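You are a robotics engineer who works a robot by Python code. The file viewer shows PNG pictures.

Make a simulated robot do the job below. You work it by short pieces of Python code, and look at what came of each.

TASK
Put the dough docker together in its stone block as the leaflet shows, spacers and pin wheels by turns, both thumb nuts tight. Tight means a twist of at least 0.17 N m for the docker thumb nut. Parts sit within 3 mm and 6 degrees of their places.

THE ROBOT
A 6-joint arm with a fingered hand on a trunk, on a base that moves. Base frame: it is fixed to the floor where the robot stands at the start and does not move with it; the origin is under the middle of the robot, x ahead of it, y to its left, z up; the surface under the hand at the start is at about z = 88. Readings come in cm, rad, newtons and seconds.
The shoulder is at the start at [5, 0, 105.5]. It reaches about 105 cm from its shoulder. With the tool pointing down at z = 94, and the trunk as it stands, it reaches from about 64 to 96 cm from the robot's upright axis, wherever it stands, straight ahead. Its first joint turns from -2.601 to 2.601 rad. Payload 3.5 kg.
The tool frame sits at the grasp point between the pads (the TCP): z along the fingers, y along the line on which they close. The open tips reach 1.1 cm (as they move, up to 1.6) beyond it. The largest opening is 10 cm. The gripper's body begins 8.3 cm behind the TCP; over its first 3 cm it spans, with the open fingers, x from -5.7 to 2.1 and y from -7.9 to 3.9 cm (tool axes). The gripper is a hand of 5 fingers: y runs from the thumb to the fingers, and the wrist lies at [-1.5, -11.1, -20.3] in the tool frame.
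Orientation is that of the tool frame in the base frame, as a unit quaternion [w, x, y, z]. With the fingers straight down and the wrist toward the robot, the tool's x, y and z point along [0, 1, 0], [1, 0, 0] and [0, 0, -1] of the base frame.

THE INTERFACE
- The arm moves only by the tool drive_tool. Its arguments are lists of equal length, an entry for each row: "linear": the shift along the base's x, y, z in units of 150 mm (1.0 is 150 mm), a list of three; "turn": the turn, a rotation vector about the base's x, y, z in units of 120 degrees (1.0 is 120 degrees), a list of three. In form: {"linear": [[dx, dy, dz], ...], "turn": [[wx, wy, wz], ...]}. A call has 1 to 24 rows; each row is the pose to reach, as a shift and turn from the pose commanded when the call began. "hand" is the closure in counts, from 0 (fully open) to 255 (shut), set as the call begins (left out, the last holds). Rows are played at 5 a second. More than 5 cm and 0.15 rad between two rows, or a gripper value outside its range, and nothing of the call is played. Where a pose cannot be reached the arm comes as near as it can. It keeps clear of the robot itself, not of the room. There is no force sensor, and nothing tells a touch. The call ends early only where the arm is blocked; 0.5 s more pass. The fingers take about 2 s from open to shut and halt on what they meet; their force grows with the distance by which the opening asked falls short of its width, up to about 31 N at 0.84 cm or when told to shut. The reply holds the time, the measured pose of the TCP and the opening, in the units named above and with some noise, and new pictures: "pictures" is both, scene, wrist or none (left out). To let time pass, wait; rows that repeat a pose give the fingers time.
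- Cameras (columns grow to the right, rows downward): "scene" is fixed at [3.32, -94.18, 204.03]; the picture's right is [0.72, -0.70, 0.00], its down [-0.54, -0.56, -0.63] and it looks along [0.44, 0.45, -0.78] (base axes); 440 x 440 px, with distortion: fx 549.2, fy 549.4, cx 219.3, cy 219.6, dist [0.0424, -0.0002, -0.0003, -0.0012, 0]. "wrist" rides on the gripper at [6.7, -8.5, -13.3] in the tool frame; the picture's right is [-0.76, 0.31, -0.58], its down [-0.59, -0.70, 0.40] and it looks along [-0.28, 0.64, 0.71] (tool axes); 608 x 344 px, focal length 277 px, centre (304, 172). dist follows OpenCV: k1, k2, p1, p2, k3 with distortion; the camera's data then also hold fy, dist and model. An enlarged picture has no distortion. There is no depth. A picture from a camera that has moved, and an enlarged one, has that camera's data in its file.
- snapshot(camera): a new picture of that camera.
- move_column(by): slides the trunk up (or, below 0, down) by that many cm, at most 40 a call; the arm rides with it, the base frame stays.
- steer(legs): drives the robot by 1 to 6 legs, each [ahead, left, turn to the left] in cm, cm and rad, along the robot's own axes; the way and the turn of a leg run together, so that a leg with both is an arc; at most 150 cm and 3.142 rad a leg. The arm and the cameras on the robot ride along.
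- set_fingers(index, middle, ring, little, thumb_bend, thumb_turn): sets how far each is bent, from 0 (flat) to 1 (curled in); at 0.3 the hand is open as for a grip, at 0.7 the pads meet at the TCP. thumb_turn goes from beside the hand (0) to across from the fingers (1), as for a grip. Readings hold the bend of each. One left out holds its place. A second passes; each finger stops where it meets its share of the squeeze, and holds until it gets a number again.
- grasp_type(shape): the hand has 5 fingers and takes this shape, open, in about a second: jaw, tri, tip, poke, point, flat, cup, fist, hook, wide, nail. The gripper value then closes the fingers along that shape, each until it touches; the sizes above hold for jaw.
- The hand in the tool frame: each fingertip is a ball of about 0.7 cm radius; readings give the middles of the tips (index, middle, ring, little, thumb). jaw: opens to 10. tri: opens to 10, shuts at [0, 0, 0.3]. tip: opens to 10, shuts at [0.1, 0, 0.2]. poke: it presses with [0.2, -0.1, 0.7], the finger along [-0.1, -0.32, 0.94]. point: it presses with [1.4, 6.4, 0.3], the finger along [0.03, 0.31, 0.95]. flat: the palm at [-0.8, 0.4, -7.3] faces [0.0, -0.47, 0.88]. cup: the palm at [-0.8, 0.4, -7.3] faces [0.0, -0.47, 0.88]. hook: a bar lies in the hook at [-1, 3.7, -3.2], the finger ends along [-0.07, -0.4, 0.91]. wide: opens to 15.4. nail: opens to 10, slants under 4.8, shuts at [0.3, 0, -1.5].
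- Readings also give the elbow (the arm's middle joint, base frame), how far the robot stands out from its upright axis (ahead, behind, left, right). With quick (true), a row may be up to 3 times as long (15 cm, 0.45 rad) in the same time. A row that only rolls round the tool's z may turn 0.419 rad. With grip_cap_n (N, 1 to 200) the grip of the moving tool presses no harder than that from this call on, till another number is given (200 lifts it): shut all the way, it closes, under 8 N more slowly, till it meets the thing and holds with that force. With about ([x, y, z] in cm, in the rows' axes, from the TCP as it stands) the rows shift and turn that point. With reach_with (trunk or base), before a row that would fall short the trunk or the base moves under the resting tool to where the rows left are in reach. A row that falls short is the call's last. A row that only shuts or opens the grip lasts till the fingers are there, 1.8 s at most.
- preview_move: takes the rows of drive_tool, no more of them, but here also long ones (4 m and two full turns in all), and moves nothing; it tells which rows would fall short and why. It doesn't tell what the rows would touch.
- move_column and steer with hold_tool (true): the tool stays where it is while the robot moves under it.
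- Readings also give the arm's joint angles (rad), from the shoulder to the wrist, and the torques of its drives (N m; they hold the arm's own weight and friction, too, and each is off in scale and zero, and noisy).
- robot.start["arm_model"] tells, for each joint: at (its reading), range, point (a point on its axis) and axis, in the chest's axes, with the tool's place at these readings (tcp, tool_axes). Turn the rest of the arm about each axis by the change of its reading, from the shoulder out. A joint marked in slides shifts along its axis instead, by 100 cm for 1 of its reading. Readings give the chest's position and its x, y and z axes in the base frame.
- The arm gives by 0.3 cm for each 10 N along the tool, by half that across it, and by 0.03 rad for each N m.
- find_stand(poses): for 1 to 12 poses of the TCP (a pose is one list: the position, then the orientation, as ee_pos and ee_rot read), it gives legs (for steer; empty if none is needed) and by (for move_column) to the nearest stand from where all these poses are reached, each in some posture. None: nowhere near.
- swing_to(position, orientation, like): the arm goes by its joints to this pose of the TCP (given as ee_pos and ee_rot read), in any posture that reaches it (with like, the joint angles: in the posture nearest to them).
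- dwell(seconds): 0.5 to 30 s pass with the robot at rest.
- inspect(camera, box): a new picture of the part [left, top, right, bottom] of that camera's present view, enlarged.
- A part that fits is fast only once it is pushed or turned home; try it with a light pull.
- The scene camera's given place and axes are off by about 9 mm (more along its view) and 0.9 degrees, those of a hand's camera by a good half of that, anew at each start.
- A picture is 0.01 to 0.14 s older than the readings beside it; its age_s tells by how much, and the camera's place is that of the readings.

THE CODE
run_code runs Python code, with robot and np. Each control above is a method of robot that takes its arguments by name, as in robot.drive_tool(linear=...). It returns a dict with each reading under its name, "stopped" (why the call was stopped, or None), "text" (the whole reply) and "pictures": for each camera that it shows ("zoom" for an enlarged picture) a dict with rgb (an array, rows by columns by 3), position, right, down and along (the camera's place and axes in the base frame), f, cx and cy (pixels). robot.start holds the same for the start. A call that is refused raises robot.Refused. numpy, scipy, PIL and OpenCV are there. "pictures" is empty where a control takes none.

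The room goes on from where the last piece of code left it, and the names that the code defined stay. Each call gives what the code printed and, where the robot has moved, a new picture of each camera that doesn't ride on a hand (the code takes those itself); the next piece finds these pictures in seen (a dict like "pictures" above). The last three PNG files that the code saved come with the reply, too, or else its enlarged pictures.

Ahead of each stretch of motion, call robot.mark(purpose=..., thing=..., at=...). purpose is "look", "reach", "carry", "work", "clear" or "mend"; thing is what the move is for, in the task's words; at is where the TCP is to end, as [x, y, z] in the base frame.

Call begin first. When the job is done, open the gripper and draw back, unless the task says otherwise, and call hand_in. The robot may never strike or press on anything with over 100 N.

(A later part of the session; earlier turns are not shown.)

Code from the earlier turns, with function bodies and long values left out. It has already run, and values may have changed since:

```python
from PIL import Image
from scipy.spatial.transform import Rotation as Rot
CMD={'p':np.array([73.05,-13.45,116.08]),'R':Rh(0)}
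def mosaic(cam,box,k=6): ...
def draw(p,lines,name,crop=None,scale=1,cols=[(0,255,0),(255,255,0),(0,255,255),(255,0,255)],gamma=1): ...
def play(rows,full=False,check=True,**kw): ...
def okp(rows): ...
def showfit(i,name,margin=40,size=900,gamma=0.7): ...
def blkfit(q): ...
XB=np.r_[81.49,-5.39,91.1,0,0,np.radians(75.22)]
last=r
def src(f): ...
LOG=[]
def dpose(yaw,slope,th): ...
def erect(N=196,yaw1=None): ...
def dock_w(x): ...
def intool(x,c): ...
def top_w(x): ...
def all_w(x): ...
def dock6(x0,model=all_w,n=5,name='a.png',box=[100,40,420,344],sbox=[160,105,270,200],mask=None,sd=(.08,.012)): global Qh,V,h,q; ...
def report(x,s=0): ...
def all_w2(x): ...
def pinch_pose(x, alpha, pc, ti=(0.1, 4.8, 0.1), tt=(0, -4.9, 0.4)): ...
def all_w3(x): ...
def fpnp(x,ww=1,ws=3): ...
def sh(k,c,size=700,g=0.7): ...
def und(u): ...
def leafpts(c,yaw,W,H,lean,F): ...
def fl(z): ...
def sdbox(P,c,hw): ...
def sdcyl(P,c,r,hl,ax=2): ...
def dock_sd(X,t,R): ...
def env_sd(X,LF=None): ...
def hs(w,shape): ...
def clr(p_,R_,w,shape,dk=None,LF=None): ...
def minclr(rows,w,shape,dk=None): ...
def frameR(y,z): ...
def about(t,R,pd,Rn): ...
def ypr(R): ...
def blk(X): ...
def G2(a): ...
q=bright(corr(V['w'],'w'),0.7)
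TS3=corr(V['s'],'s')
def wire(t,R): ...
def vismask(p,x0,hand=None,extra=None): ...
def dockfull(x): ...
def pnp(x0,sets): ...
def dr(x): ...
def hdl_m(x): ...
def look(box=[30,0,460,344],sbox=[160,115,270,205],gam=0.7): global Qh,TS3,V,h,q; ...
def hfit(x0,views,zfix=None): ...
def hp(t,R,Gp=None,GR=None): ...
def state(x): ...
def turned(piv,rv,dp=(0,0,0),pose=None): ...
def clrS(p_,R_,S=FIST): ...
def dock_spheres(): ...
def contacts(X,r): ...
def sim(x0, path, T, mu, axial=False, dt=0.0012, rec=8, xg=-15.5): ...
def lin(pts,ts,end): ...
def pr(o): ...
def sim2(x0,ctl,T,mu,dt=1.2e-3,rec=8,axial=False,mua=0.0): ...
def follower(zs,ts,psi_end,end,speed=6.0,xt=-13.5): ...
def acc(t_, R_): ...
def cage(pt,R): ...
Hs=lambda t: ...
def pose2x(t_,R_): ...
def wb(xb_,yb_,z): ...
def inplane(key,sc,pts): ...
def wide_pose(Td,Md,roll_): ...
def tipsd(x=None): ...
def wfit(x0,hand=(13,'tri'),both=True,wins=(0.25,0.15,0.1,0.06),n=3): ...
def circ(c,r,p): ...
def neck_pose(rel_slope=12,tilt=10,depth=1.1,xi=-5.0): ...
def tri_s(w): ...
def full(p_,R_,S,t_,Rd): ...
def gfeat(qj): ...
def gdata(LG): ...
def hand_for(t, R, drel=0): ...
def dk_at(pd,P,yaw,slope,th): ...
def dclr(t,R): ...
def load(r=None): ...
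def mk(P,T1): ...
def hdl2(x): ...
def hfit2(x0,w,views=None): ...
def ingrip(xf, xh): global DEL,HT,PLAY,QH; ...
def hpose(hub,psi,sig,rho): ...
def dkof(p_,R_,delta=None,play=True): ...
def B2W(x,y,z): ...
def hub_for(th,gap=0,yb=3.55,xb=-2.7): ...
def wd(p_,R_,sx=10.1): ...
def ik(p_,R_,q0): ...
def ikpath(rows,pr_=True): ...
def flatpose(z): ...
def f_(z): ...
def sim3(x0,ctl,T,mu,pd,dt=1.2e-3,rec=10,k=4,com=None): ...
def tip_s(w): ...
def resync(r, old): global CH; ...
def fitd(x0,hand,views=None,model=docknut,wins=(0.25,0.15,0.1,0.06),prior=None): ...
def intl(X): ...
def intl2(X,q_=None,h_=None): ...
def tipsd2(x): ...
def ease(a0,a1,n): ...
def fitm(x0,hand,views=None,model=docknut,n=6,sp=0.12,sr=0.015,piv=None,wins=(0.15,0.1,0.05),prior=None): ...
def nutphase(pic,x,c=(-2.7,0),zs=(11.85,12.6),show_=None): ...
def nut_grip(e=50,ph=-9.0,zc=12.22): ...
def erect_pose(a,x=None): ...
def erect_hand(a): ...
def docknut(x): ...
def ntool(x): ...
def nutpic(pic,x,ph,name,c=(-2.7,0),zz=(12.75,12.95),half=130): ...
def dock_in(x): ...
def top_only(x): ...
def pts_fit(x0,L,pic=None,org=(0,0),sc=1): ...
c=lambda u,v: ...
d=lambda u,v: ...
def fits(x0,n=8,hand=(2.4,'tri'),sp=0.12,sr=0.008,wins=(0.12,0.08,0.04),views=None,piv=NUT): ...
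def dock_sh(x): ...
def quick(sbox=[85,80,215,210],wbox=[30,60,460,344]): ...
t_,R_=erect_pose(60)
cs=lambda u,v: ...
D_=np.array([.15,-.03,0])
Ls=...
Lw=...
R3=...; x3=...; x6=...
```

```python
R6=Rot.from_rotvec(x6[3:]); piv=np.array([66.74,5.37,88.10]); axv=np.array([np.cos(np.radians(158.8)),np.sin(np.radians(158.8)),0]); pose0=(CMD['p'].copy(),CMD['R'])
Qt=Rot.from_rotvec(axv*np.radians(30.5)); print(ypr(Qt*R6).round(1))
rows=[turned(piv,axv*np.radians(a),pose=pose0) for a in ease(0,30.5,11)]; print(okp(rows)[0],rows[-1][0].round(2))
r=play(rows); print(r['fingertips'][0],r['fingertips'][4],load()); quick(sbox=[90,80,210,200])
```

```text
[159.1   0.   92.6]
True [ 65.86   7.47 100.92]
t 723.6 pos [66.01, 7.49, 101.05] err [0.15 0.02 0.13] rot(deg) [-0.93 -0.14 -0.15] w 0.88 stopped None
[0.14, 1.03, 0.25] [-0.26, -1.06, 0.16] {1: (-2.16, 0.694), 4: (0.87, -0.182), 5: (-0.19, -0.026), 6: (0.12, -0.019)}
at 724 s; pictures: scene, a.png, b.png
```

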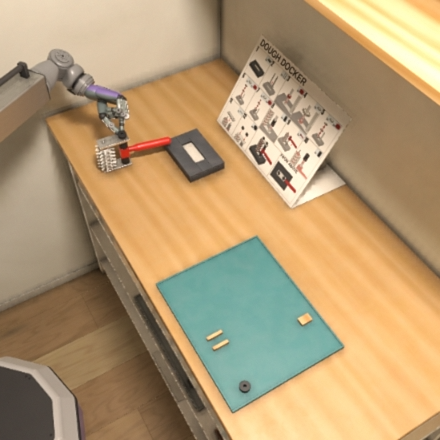

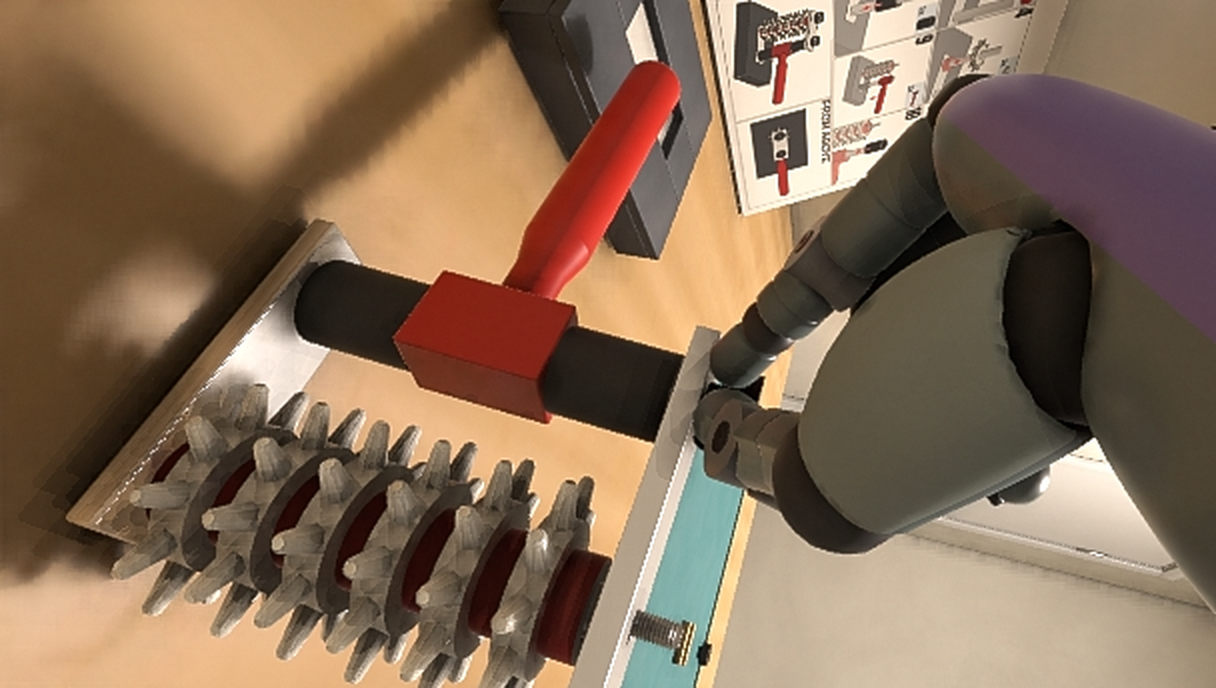

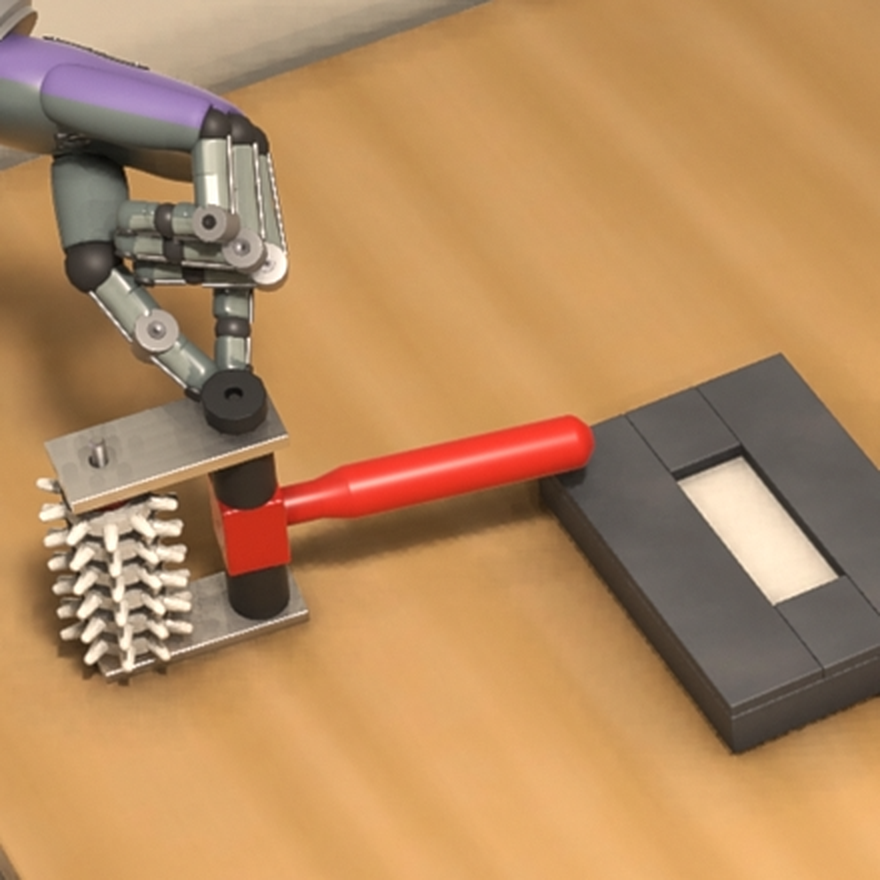

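```python
A1=Image.open('a.png').copy(); B1=Image.open('b.png').copy(); quick(sbox=[80,90,210,220])
```

```text
at 727 s; pictures: a.png, b.png
```

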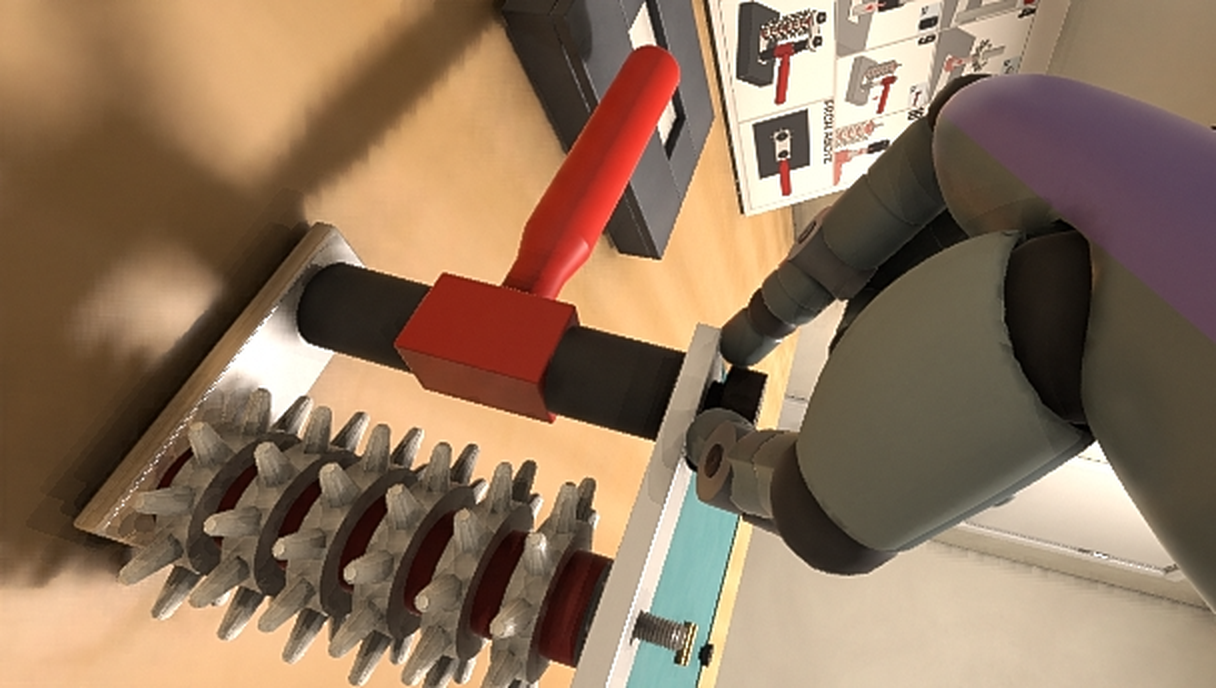

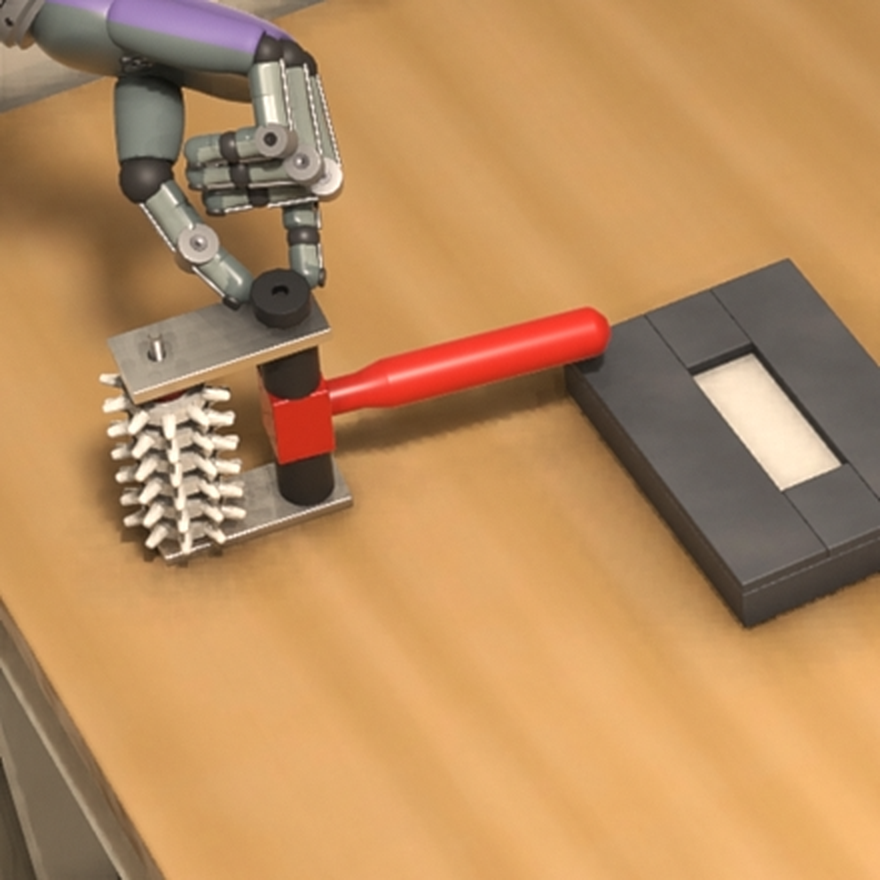

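```python
look(box=[30,0,460,344],sbox=[85,110,200,200]); draw(q,[],'a.png',scale=.8); draw(TS3,[],'b.png',crop=[20,80,400,430],scale=3);
```

```text
[[0.14, 1.03, 0.25], [-0.84, -1.43, -4.02], [-2.27, -1.86, -4.86], [-3.23, -1.7, -5.5], [-0.26, -1.06, 0.16]]
at 727 s; pictures: a.png, b.png
```

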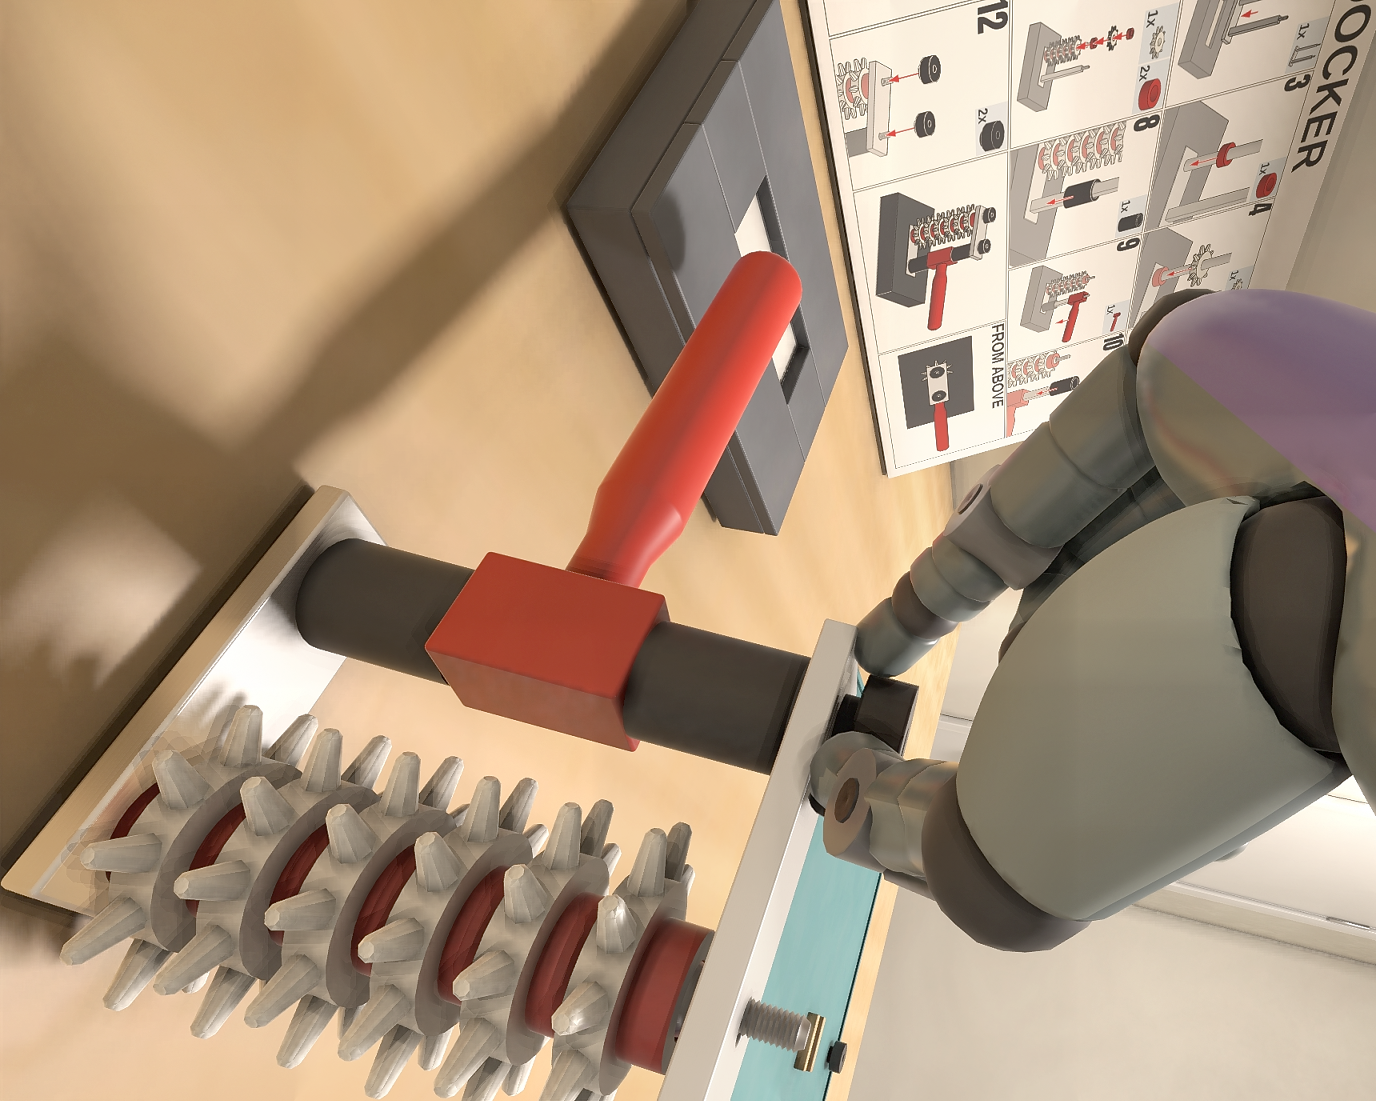

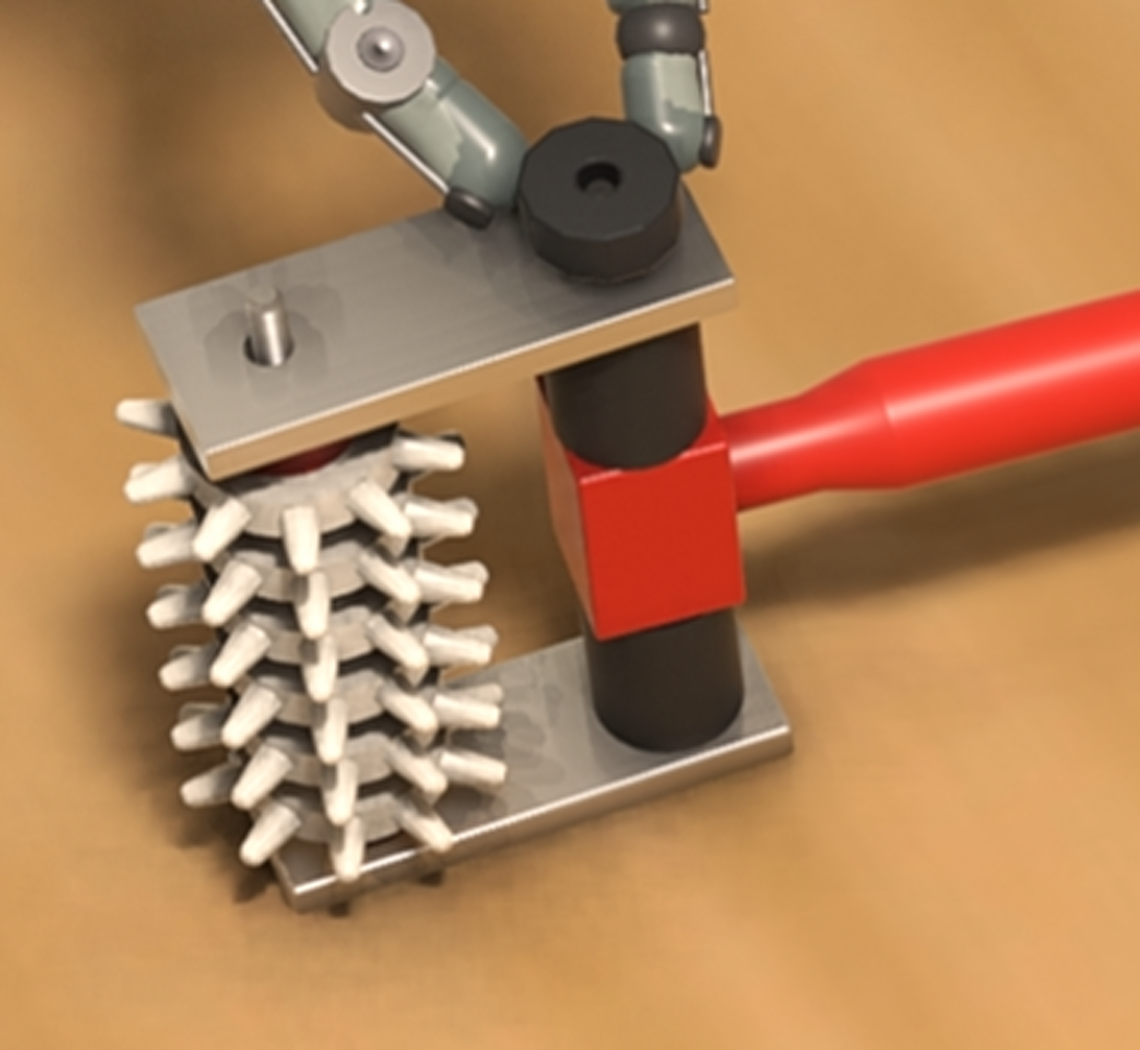

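```python
cs=lambda u,v:((u+.5)/3-.5+20,(v+.5)/3-.5+80)
Ls=[(np.array((4.3,-1.6,11.3))+D_,cs(134,308)),(np.array((4.3,1.6,11.3))+D_,cs(206,457)),(np.array((-4.3,1.6,11.3))+D_,cs(736,280)),(np.array((4.3,1.6,10.7))+D_,cs(210,480)),((-2.7,0,12.72),cs(599,178)),((-4.3,1.6,0),cs(792,729)),((4.3,1.6,0),cs(296,891))]
Lw=[((-4.3,-1.6,-.6),(324,485)),((-4.3,-1.6,0),(349,492)),((4.3,-1.6,0),(31,897)),((4.3,-1.6,-.6),(0,886)),(np.array((-4.3,-1.6,10.7))+D_,(826,619)),(np.array((-4.3,-1.6,11.3))+D_,(859,626))]
t_,R_=erect_pose(85)
x7=pnp(np.r_[t_,R_.as_rotvec()],[(TS3,1,1,Ls),(q,.8,.5,Lw)]); dr(x7); R7=Rot.from_rotvec(x7[3:]); print(ntool(x7).round(2),(x7[:3]+R7.apply([[-4.3,1.6,-.6],[4.3,1.6,-.6],[-4.3,-1.6,-.6]])).round(2).tolist())
```

```text
rms 1.17 max 2.5
[63.24  8.52 88.88] yaw,slope,th [161.2   0.2  98.3] handle [70.21  5.35 94.  ] top [62.77  7.   99.76]
[-1.05  0.17  1.22] [[66.83, 5.72, 88.04], [58.69, 8.49, 88.07], [67.85, 8.72, 88.5]]
at 727 s; pictures: none, as the robot has not moved
```

```python
fw=np.array([np.cos(np.radians(71.2)),np.sin(np.radians(71.2)),0]); p0=CMD['p'].copy(); R0=CMD['R']
rows=[(p0+fw*s+[0,0,0.02*s],R0) for s in(0.15,0.45,0.8,1.15,1.5,1.8,2.1,2.45)]+[(p0+fw*2.9+[0,0,.5],R0),(p0+fw*3.2+[0,0,1.4],R0),(p0+fw*3.2+[0,0,2.0],R0)]
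print(okp(rows)[0]); robot.mark(purpose='mend',thing='docker (let it down onto its base)',at=rows[-1][0].round(1).tolist())
r=play(rows); print(r['fingertips'][0],r['fingertips'][4]); quick(sbox=[80,80,210,210])
```

```text
True
t 730.0 pos [66.82, 10.17, 102.95] err [-0.07 -0.33  0.03] rot(deg) [-0.8  -0.24 -0.31] w 2.28 stopped None
[0.12, 1.59, 0.29] [0.13, -1.64, 0.27]
at 730 s; pictures: scene, a.png, b.png
```

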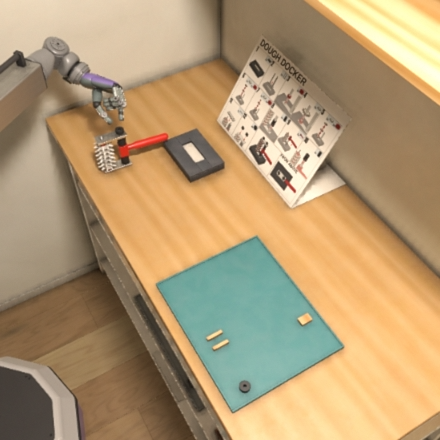

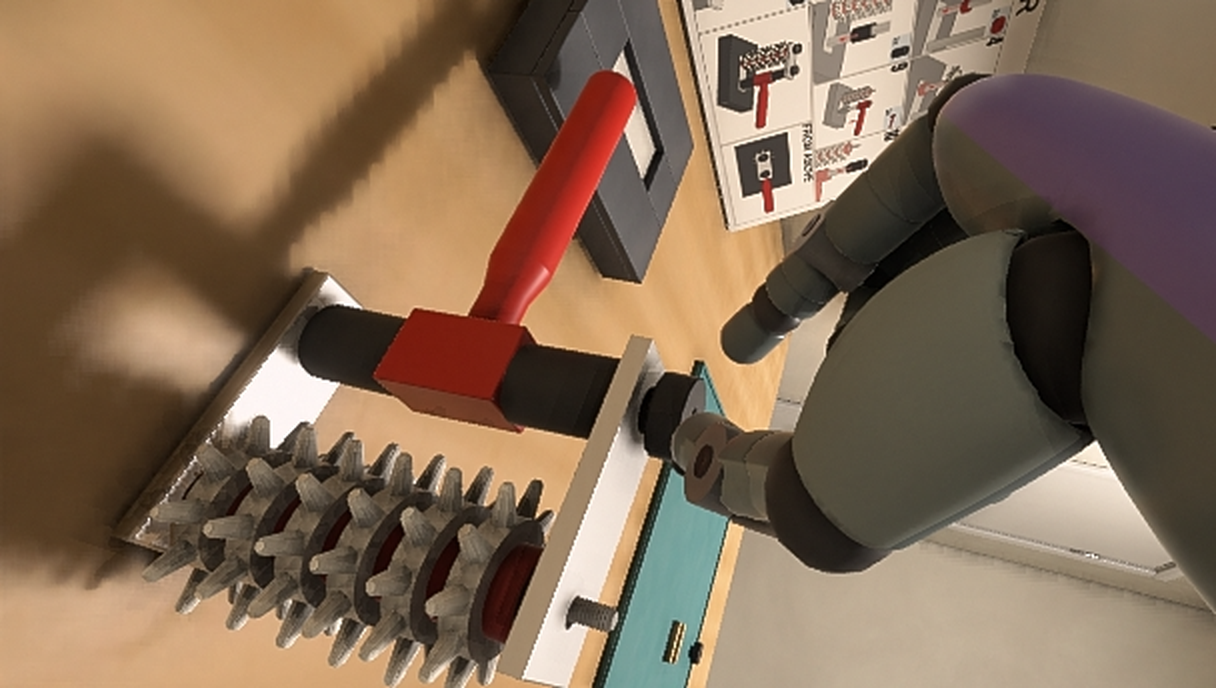

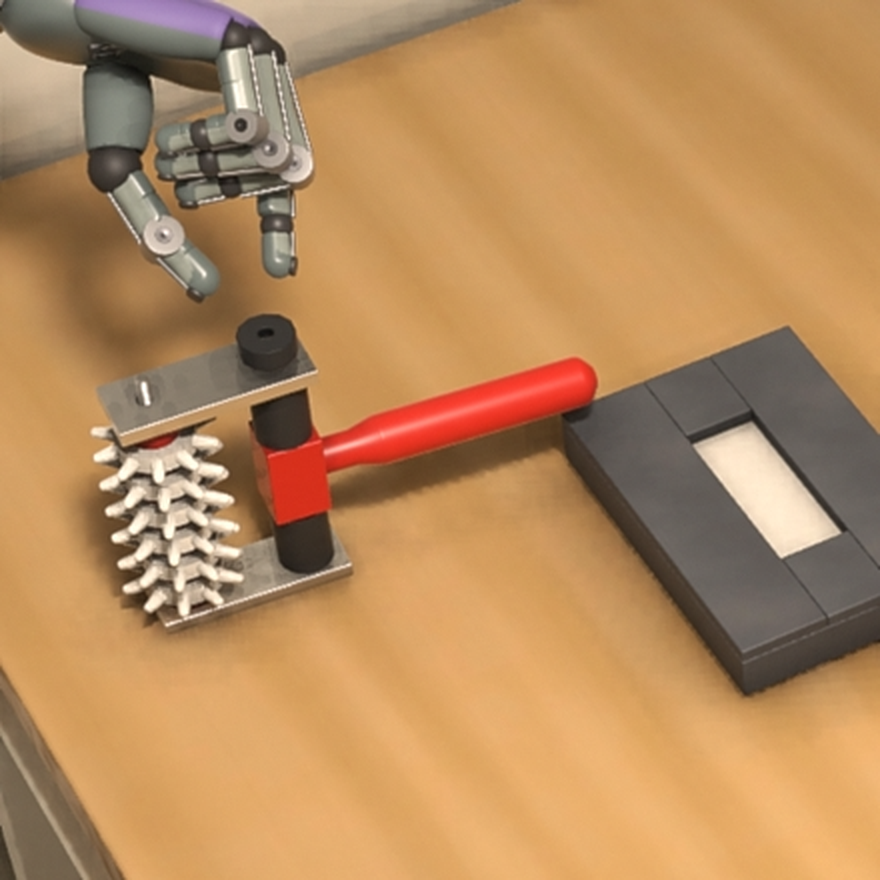

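```python
look(box=[0,0,608,344],sbox=[90,90,230,230])
print(last['text'])
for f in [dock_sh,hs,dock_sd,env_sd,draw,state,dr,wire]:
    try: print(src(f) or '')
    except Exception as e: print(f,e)
```

```text
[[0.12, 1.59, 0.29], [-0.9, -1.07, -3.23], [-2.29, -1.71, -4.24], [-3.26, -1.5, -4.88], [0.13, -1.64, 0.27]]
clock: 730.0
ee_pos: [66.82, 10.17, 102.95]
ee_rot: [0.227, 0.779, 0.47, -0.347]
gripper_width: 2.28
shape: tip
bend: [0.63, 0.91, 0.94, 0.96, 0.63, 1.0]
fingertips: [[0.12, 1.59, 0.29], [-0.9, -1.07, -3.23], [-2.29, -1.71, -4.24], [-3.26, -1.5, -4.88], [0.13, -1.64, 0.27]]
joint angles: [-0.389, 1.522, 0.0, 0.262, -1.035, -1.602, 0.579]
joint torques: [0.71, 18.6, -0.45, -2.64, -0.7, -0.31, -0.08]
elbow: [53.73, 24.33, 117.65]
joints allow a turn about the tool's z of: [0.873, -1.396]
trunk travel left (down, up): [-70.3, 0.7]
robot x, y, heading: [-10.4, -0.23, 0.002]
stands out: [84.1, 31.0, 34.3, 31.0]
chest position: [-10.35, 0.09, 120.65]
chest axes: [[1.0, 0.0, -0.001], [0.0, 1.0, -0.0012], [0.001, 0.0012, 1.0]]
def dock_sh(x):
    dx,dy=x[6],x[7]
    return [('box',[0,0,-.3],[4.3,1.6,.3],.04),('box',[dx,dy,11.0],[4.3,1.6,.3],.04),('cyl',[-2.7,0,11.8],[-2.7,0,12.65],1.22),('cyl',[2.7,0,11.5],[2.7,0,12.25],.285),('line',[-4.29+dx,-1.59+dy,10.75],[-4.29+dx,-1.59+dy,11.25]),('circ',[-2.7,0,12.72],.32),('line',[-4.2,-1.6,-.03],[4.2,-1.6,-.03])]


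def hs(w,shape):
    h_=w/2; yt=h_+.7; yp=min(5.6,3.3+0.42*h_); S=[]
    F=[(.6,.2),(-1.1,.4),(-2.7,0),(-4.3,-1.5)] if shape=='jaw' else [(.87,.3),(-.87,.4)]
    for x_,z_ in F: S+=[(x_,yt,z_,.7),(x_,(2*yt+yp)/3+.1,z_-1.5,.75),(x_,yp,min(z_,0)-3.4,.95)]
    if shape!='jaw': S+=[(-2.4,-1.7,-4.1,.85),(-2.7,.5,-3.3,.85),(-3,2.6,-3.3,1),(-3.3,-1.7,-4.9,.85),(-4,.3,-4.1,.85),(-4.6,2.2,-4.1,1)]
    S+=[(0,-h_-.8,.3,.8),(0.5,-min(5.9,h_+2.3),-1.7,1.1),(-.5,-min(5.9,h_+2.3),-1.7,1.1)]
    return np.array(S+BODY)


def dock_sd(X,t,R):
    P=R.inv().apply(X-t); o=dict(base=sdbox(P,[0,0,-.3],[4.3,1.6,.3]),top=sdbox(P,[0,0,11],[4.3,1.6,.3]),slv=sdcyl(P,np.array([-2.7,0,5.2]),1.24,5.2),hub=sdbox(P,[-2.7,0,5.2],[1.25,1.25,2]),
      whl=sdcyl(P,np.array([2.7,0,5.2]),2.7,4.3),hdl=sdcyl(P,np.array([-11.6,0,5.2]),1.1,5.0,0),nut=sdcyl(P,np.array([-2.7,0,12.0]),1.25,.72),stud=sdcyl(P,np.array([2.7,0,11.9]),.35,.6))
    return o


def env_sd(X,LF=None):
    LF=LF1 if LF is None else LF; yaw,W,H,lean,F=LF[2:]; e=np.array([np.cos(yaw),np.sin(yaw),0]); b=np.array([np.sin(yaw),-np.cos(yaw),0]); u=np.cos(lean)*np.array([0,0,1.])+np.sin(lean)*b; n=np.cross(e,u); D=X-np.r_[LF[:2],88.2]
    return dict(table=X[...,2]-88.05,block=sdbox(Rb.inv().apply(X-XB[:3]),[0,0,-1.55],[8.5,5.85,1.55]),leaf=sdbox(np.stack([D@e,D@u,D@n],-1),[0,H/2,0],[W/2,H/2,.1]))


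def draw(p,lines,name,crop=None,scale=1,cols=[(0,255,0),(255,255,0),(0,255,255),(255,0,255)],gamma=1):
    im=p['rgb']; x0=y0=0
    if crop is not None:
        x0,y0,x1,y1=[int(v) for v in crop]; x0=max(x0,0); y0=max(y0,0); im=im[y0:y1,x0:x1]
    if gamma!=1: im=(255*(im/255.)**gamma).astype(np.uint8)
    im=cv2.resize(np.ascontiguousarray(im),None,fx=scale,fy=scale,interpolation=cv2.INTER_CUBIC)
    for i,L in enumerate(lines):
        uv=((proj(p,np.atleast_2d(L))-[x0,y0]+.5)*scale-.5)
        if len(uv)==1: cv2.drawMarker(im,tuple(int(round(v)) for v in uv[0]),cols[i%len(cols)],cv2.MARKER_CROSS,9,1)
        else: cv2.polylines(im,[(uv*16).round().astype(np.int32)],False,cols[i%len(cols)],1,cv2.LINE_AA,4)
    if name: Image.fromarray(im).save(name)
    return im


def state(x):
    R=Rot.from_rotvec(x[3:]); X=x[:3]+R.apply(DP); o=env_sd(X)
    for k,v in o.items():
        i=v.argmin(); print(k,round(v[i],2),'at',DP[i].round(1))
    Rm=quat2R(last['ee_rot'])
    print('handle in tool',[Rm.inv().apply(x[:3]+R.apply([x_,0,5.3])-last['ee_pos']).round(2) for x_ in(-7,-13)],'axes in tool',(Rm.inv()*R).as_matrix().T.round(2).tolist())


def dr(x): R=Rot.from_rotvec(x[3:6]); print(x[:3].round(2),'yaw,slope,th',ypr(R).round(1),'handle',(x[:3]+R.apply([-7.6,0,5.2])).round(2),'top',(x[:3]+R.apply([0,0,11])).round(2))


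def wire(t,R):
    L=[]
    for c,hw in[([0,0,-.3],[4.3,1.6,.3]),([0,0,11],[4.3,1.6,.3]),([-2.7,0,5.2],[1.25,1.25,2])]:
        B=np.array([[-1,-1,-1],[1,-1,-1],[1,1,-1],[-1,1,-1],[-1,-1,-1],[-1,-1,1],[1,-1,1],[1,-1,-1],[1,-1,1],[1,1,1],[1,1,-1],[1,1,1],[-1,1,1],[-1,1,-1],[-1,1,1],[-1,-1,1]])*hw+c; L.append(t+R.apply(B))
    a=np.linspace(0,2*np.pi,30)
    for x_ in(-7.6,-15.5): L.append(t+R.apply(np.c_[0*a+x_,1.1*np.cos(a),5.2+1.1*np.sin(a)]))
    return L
at 730 s; pictures: a.png, b.png
```

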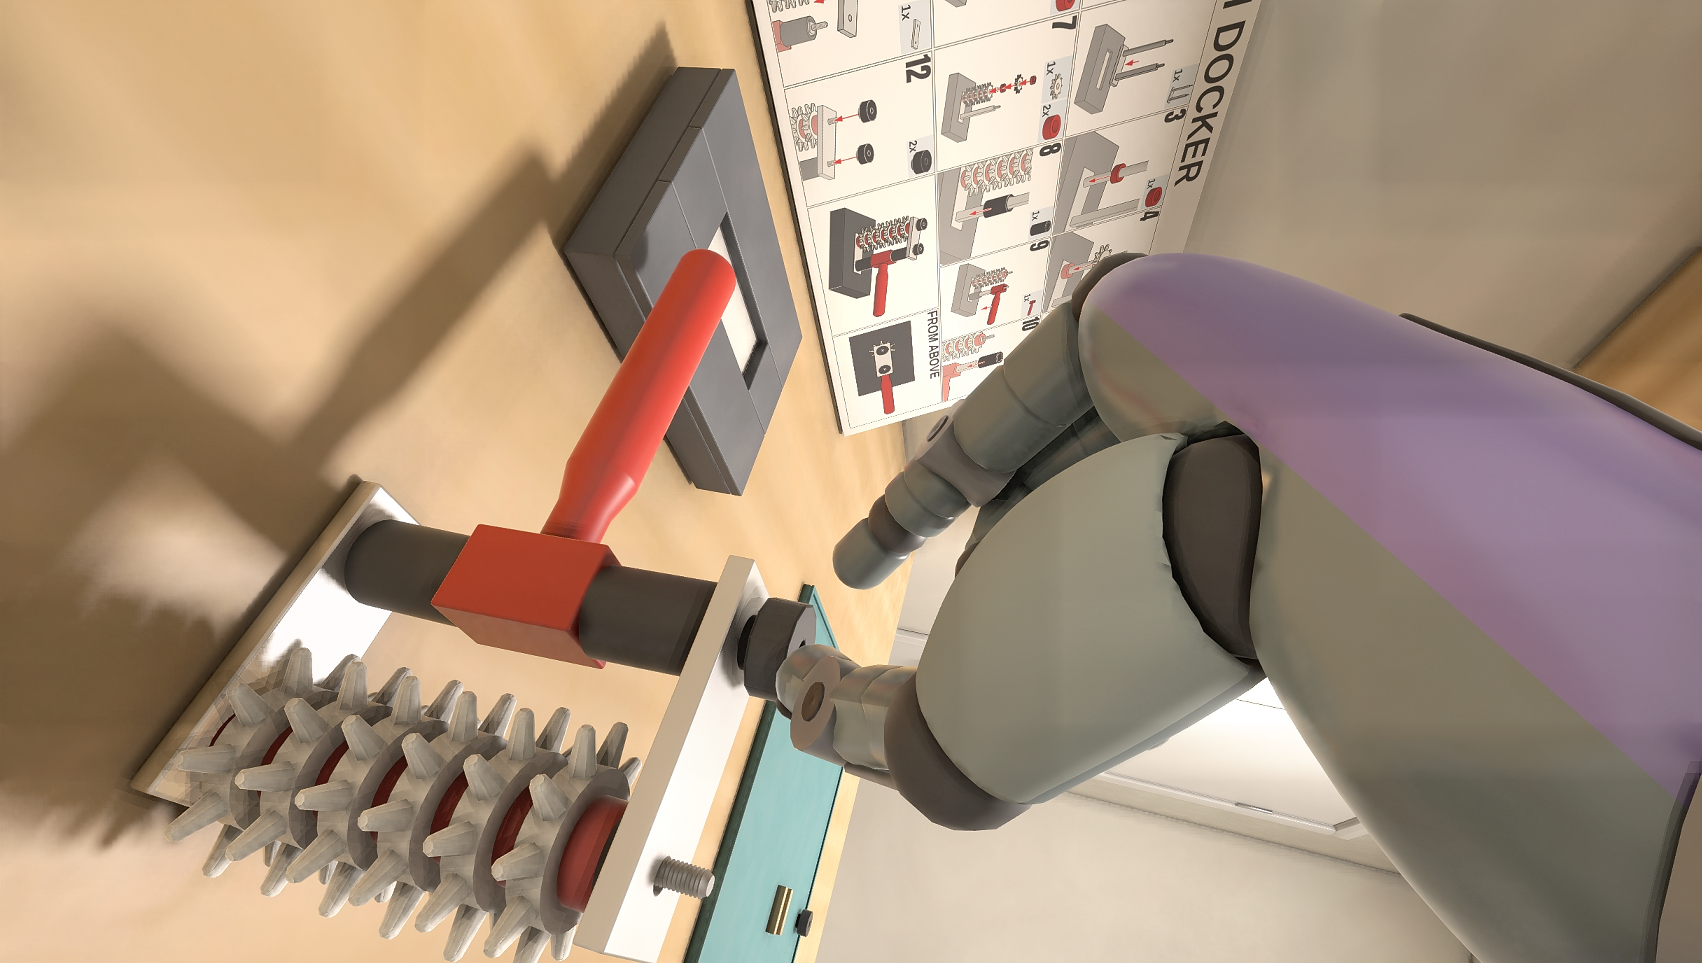

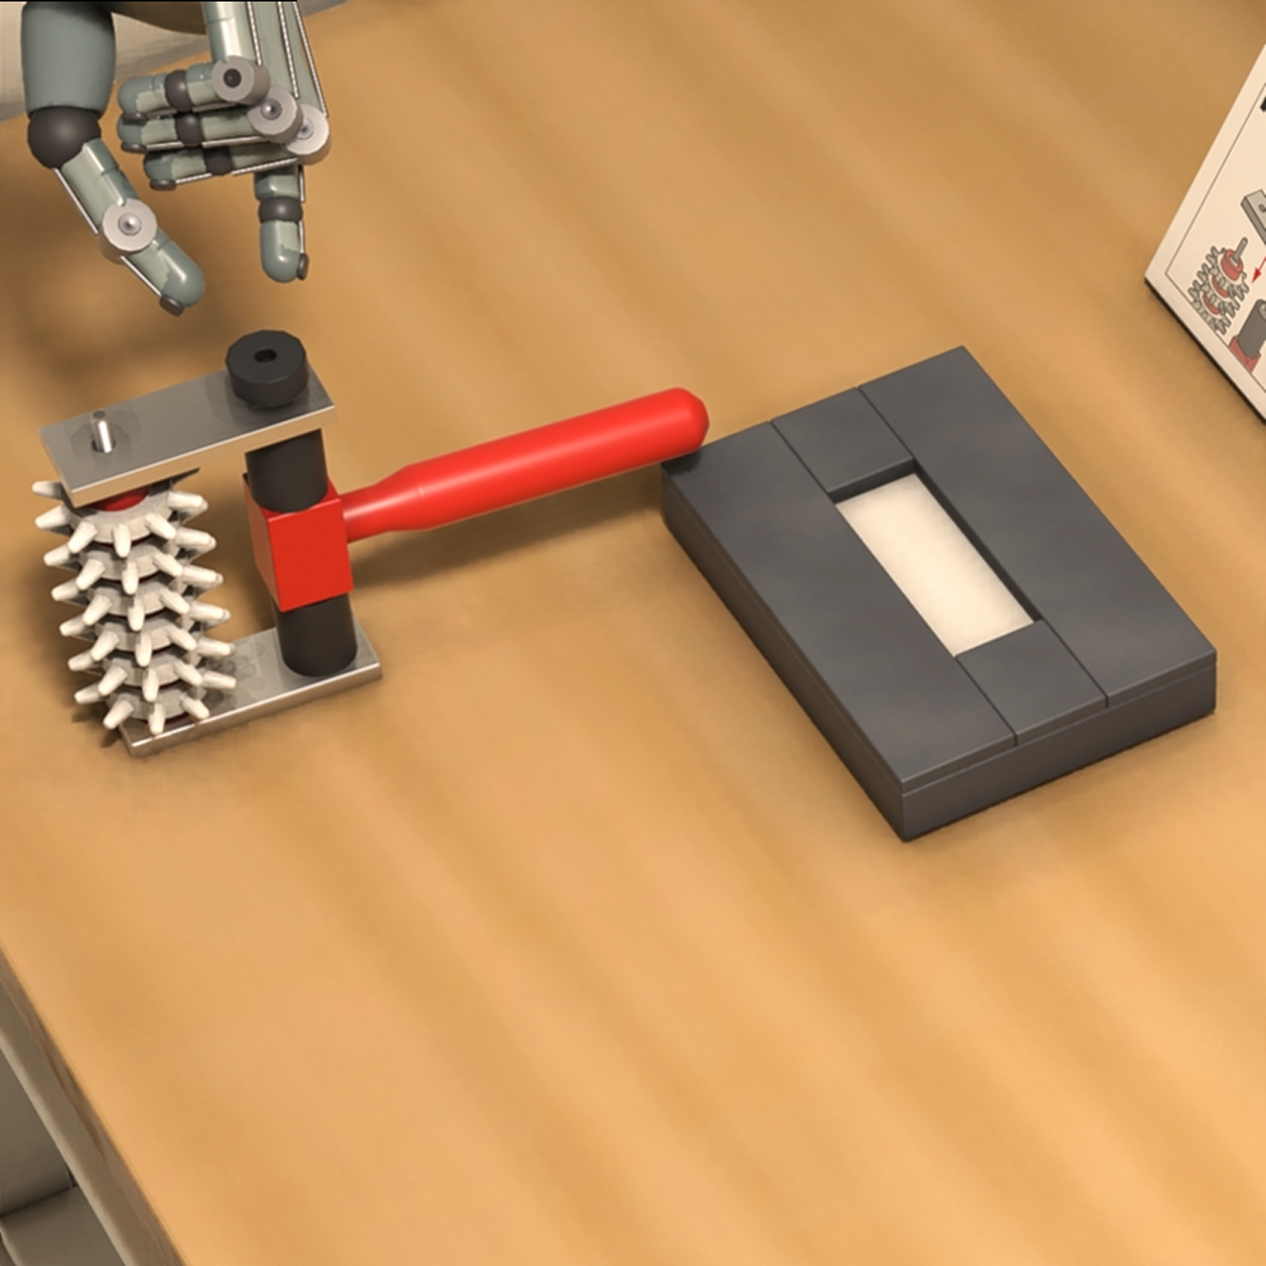

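```python
dx=.15
Lw=[((-4.3+dx,-1.6,11.3),(753,559)),((-4.3+dx,-1.6,10.7),(729,556)),((4.3+dx,-1.6,11.3),(603,953)),((4.3+dx,-1.6,10.7),(577,944)),((-4.3,-1.6,0),(378,483)),((-4.3,-1.6,-.6),(361,479)),((4.3,-1.6,0),(144,791)),((4.3,-1.6,-.6),(132,787))]
Ls=[((4.3+dx,1.6,11.3),(72,497)),((4.3+dx,-1.6,11.3),(41,428)),((-4.3+dx,1.6,11.3),(333,404)),((4.3,1.6,0),(133,747)),((-4.3,1.6,0),(381,665)),((-4.3,1.6,-.6),(381,678))]
x0=np.r_[63.25,8.65,88.65,dpose(161,0,90).as_rotvec()]
xa=pnp(x0,[(q,.7,1,Lw)]); dr(xa)
xs_=pnp(x0,[(TS3,1.5,1,Ls)]); dr(xs_)
xb_=pnp(x0,[(q,.7,1,Lw),(TS3,1.5,1,Ls)]); dr(xb_)
x8=fits(xa,n=6,hand=(2.3,'tip'),sp=0.04,sr=0.003)
```

```text
rms 2.93 max 9.5
[63.31  8.55 88.7 ] yaw,slope,th [161.3   0.4  90.5] handle [70.53  6.05 93.85] top [63.35  8.43 99.7 ]
rms 1.55 max 4.7
[64.    9.86 87.15] yaw,slope,th [162.    0.7  89.1] handle [71.32  7.57 92.25] top [64.19  9.99 98.15]
rms 2.57 max 9.6
[63.3   8.54 88.7 ] yaw,slope,th [161.3   0.4  90.5] handle [70.52  6.04 93.84] top [63.35  8.41 99.69]
[533, 484, 478, 468, 425, 331] [63.25  8.67 88.79] yaw,slope,th [160.1   0.5  88.6] handle [70.49  6.19 93.92] top [63.45  8.89 99.79]
at 730 s; pictures: a.png
```

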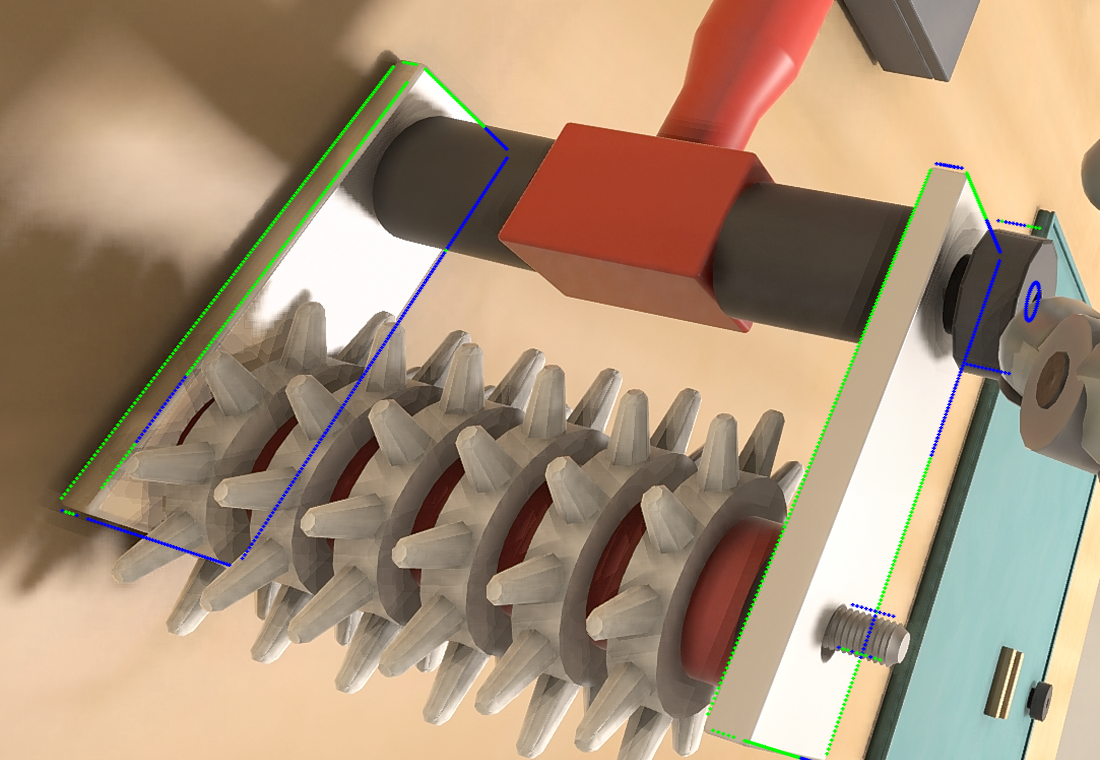

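```python
r=robot.snapshot(camera='wrist'); print(r.keys()); print(r['text'][:600])
print([ (np.array(l[2]['ee_pos'])-l[0]).round(2).tolist() for l in LOG[-12:]])
print([l[2]['robot x, y, heading'] for l in LOG[-12:]])
print([l[2]['chest position'] for l in LOG[-12:]])
xb=blkfit(q); print(XB[:3],np.degrees(XB[5]))
Image.fromarray(showfit(0,None,size=900,margin=60,gamma=1)).save('a.png')
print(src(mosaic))
```

```text
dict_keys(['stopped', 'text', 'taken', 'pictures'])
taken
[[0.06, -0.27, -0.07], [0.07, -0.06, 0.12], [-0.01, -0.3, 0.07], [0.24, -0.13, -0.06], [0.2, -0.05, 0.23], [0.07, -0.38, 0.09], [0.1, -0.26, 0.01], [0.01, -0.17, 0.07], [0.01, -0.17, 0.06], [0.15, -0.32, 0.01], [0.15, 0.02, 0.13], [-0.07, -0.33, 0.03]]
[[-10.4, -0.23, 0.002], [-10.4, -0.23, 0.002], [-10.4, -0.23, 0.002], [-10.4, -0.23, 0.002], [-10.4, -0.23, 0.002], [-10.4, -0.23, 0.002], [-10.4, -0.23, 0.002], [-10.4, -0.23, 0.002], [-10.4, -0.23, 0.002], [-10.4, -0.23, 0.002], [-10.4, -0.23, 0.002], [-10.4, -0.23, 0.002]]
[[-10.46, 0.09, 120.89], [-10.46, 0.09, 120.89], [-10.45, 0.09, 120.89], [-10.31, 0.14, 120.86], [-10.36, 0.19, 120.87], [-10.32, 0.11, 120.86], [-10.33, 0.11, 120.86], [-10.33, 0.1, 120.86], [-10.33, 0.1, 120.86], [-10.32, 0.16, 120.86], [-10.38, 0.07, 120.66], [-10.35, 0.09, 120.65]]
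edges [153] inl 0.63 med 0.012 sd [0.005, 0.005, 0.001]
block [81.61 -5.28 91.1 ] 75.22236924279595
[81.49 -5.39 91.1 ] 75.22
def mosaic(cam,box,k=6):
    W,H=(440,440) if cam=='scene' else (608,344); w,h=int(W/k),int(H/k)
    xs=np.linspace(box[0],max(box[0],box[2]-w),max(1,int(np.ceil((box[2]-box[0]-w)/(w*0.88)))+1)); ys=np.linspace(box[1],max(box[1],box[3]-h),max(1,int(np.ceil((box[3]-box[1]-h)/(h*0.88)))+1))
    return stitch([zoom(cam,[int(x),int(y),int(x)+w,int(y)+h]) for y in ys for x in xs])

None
at 730 s; pictures: a.png
```

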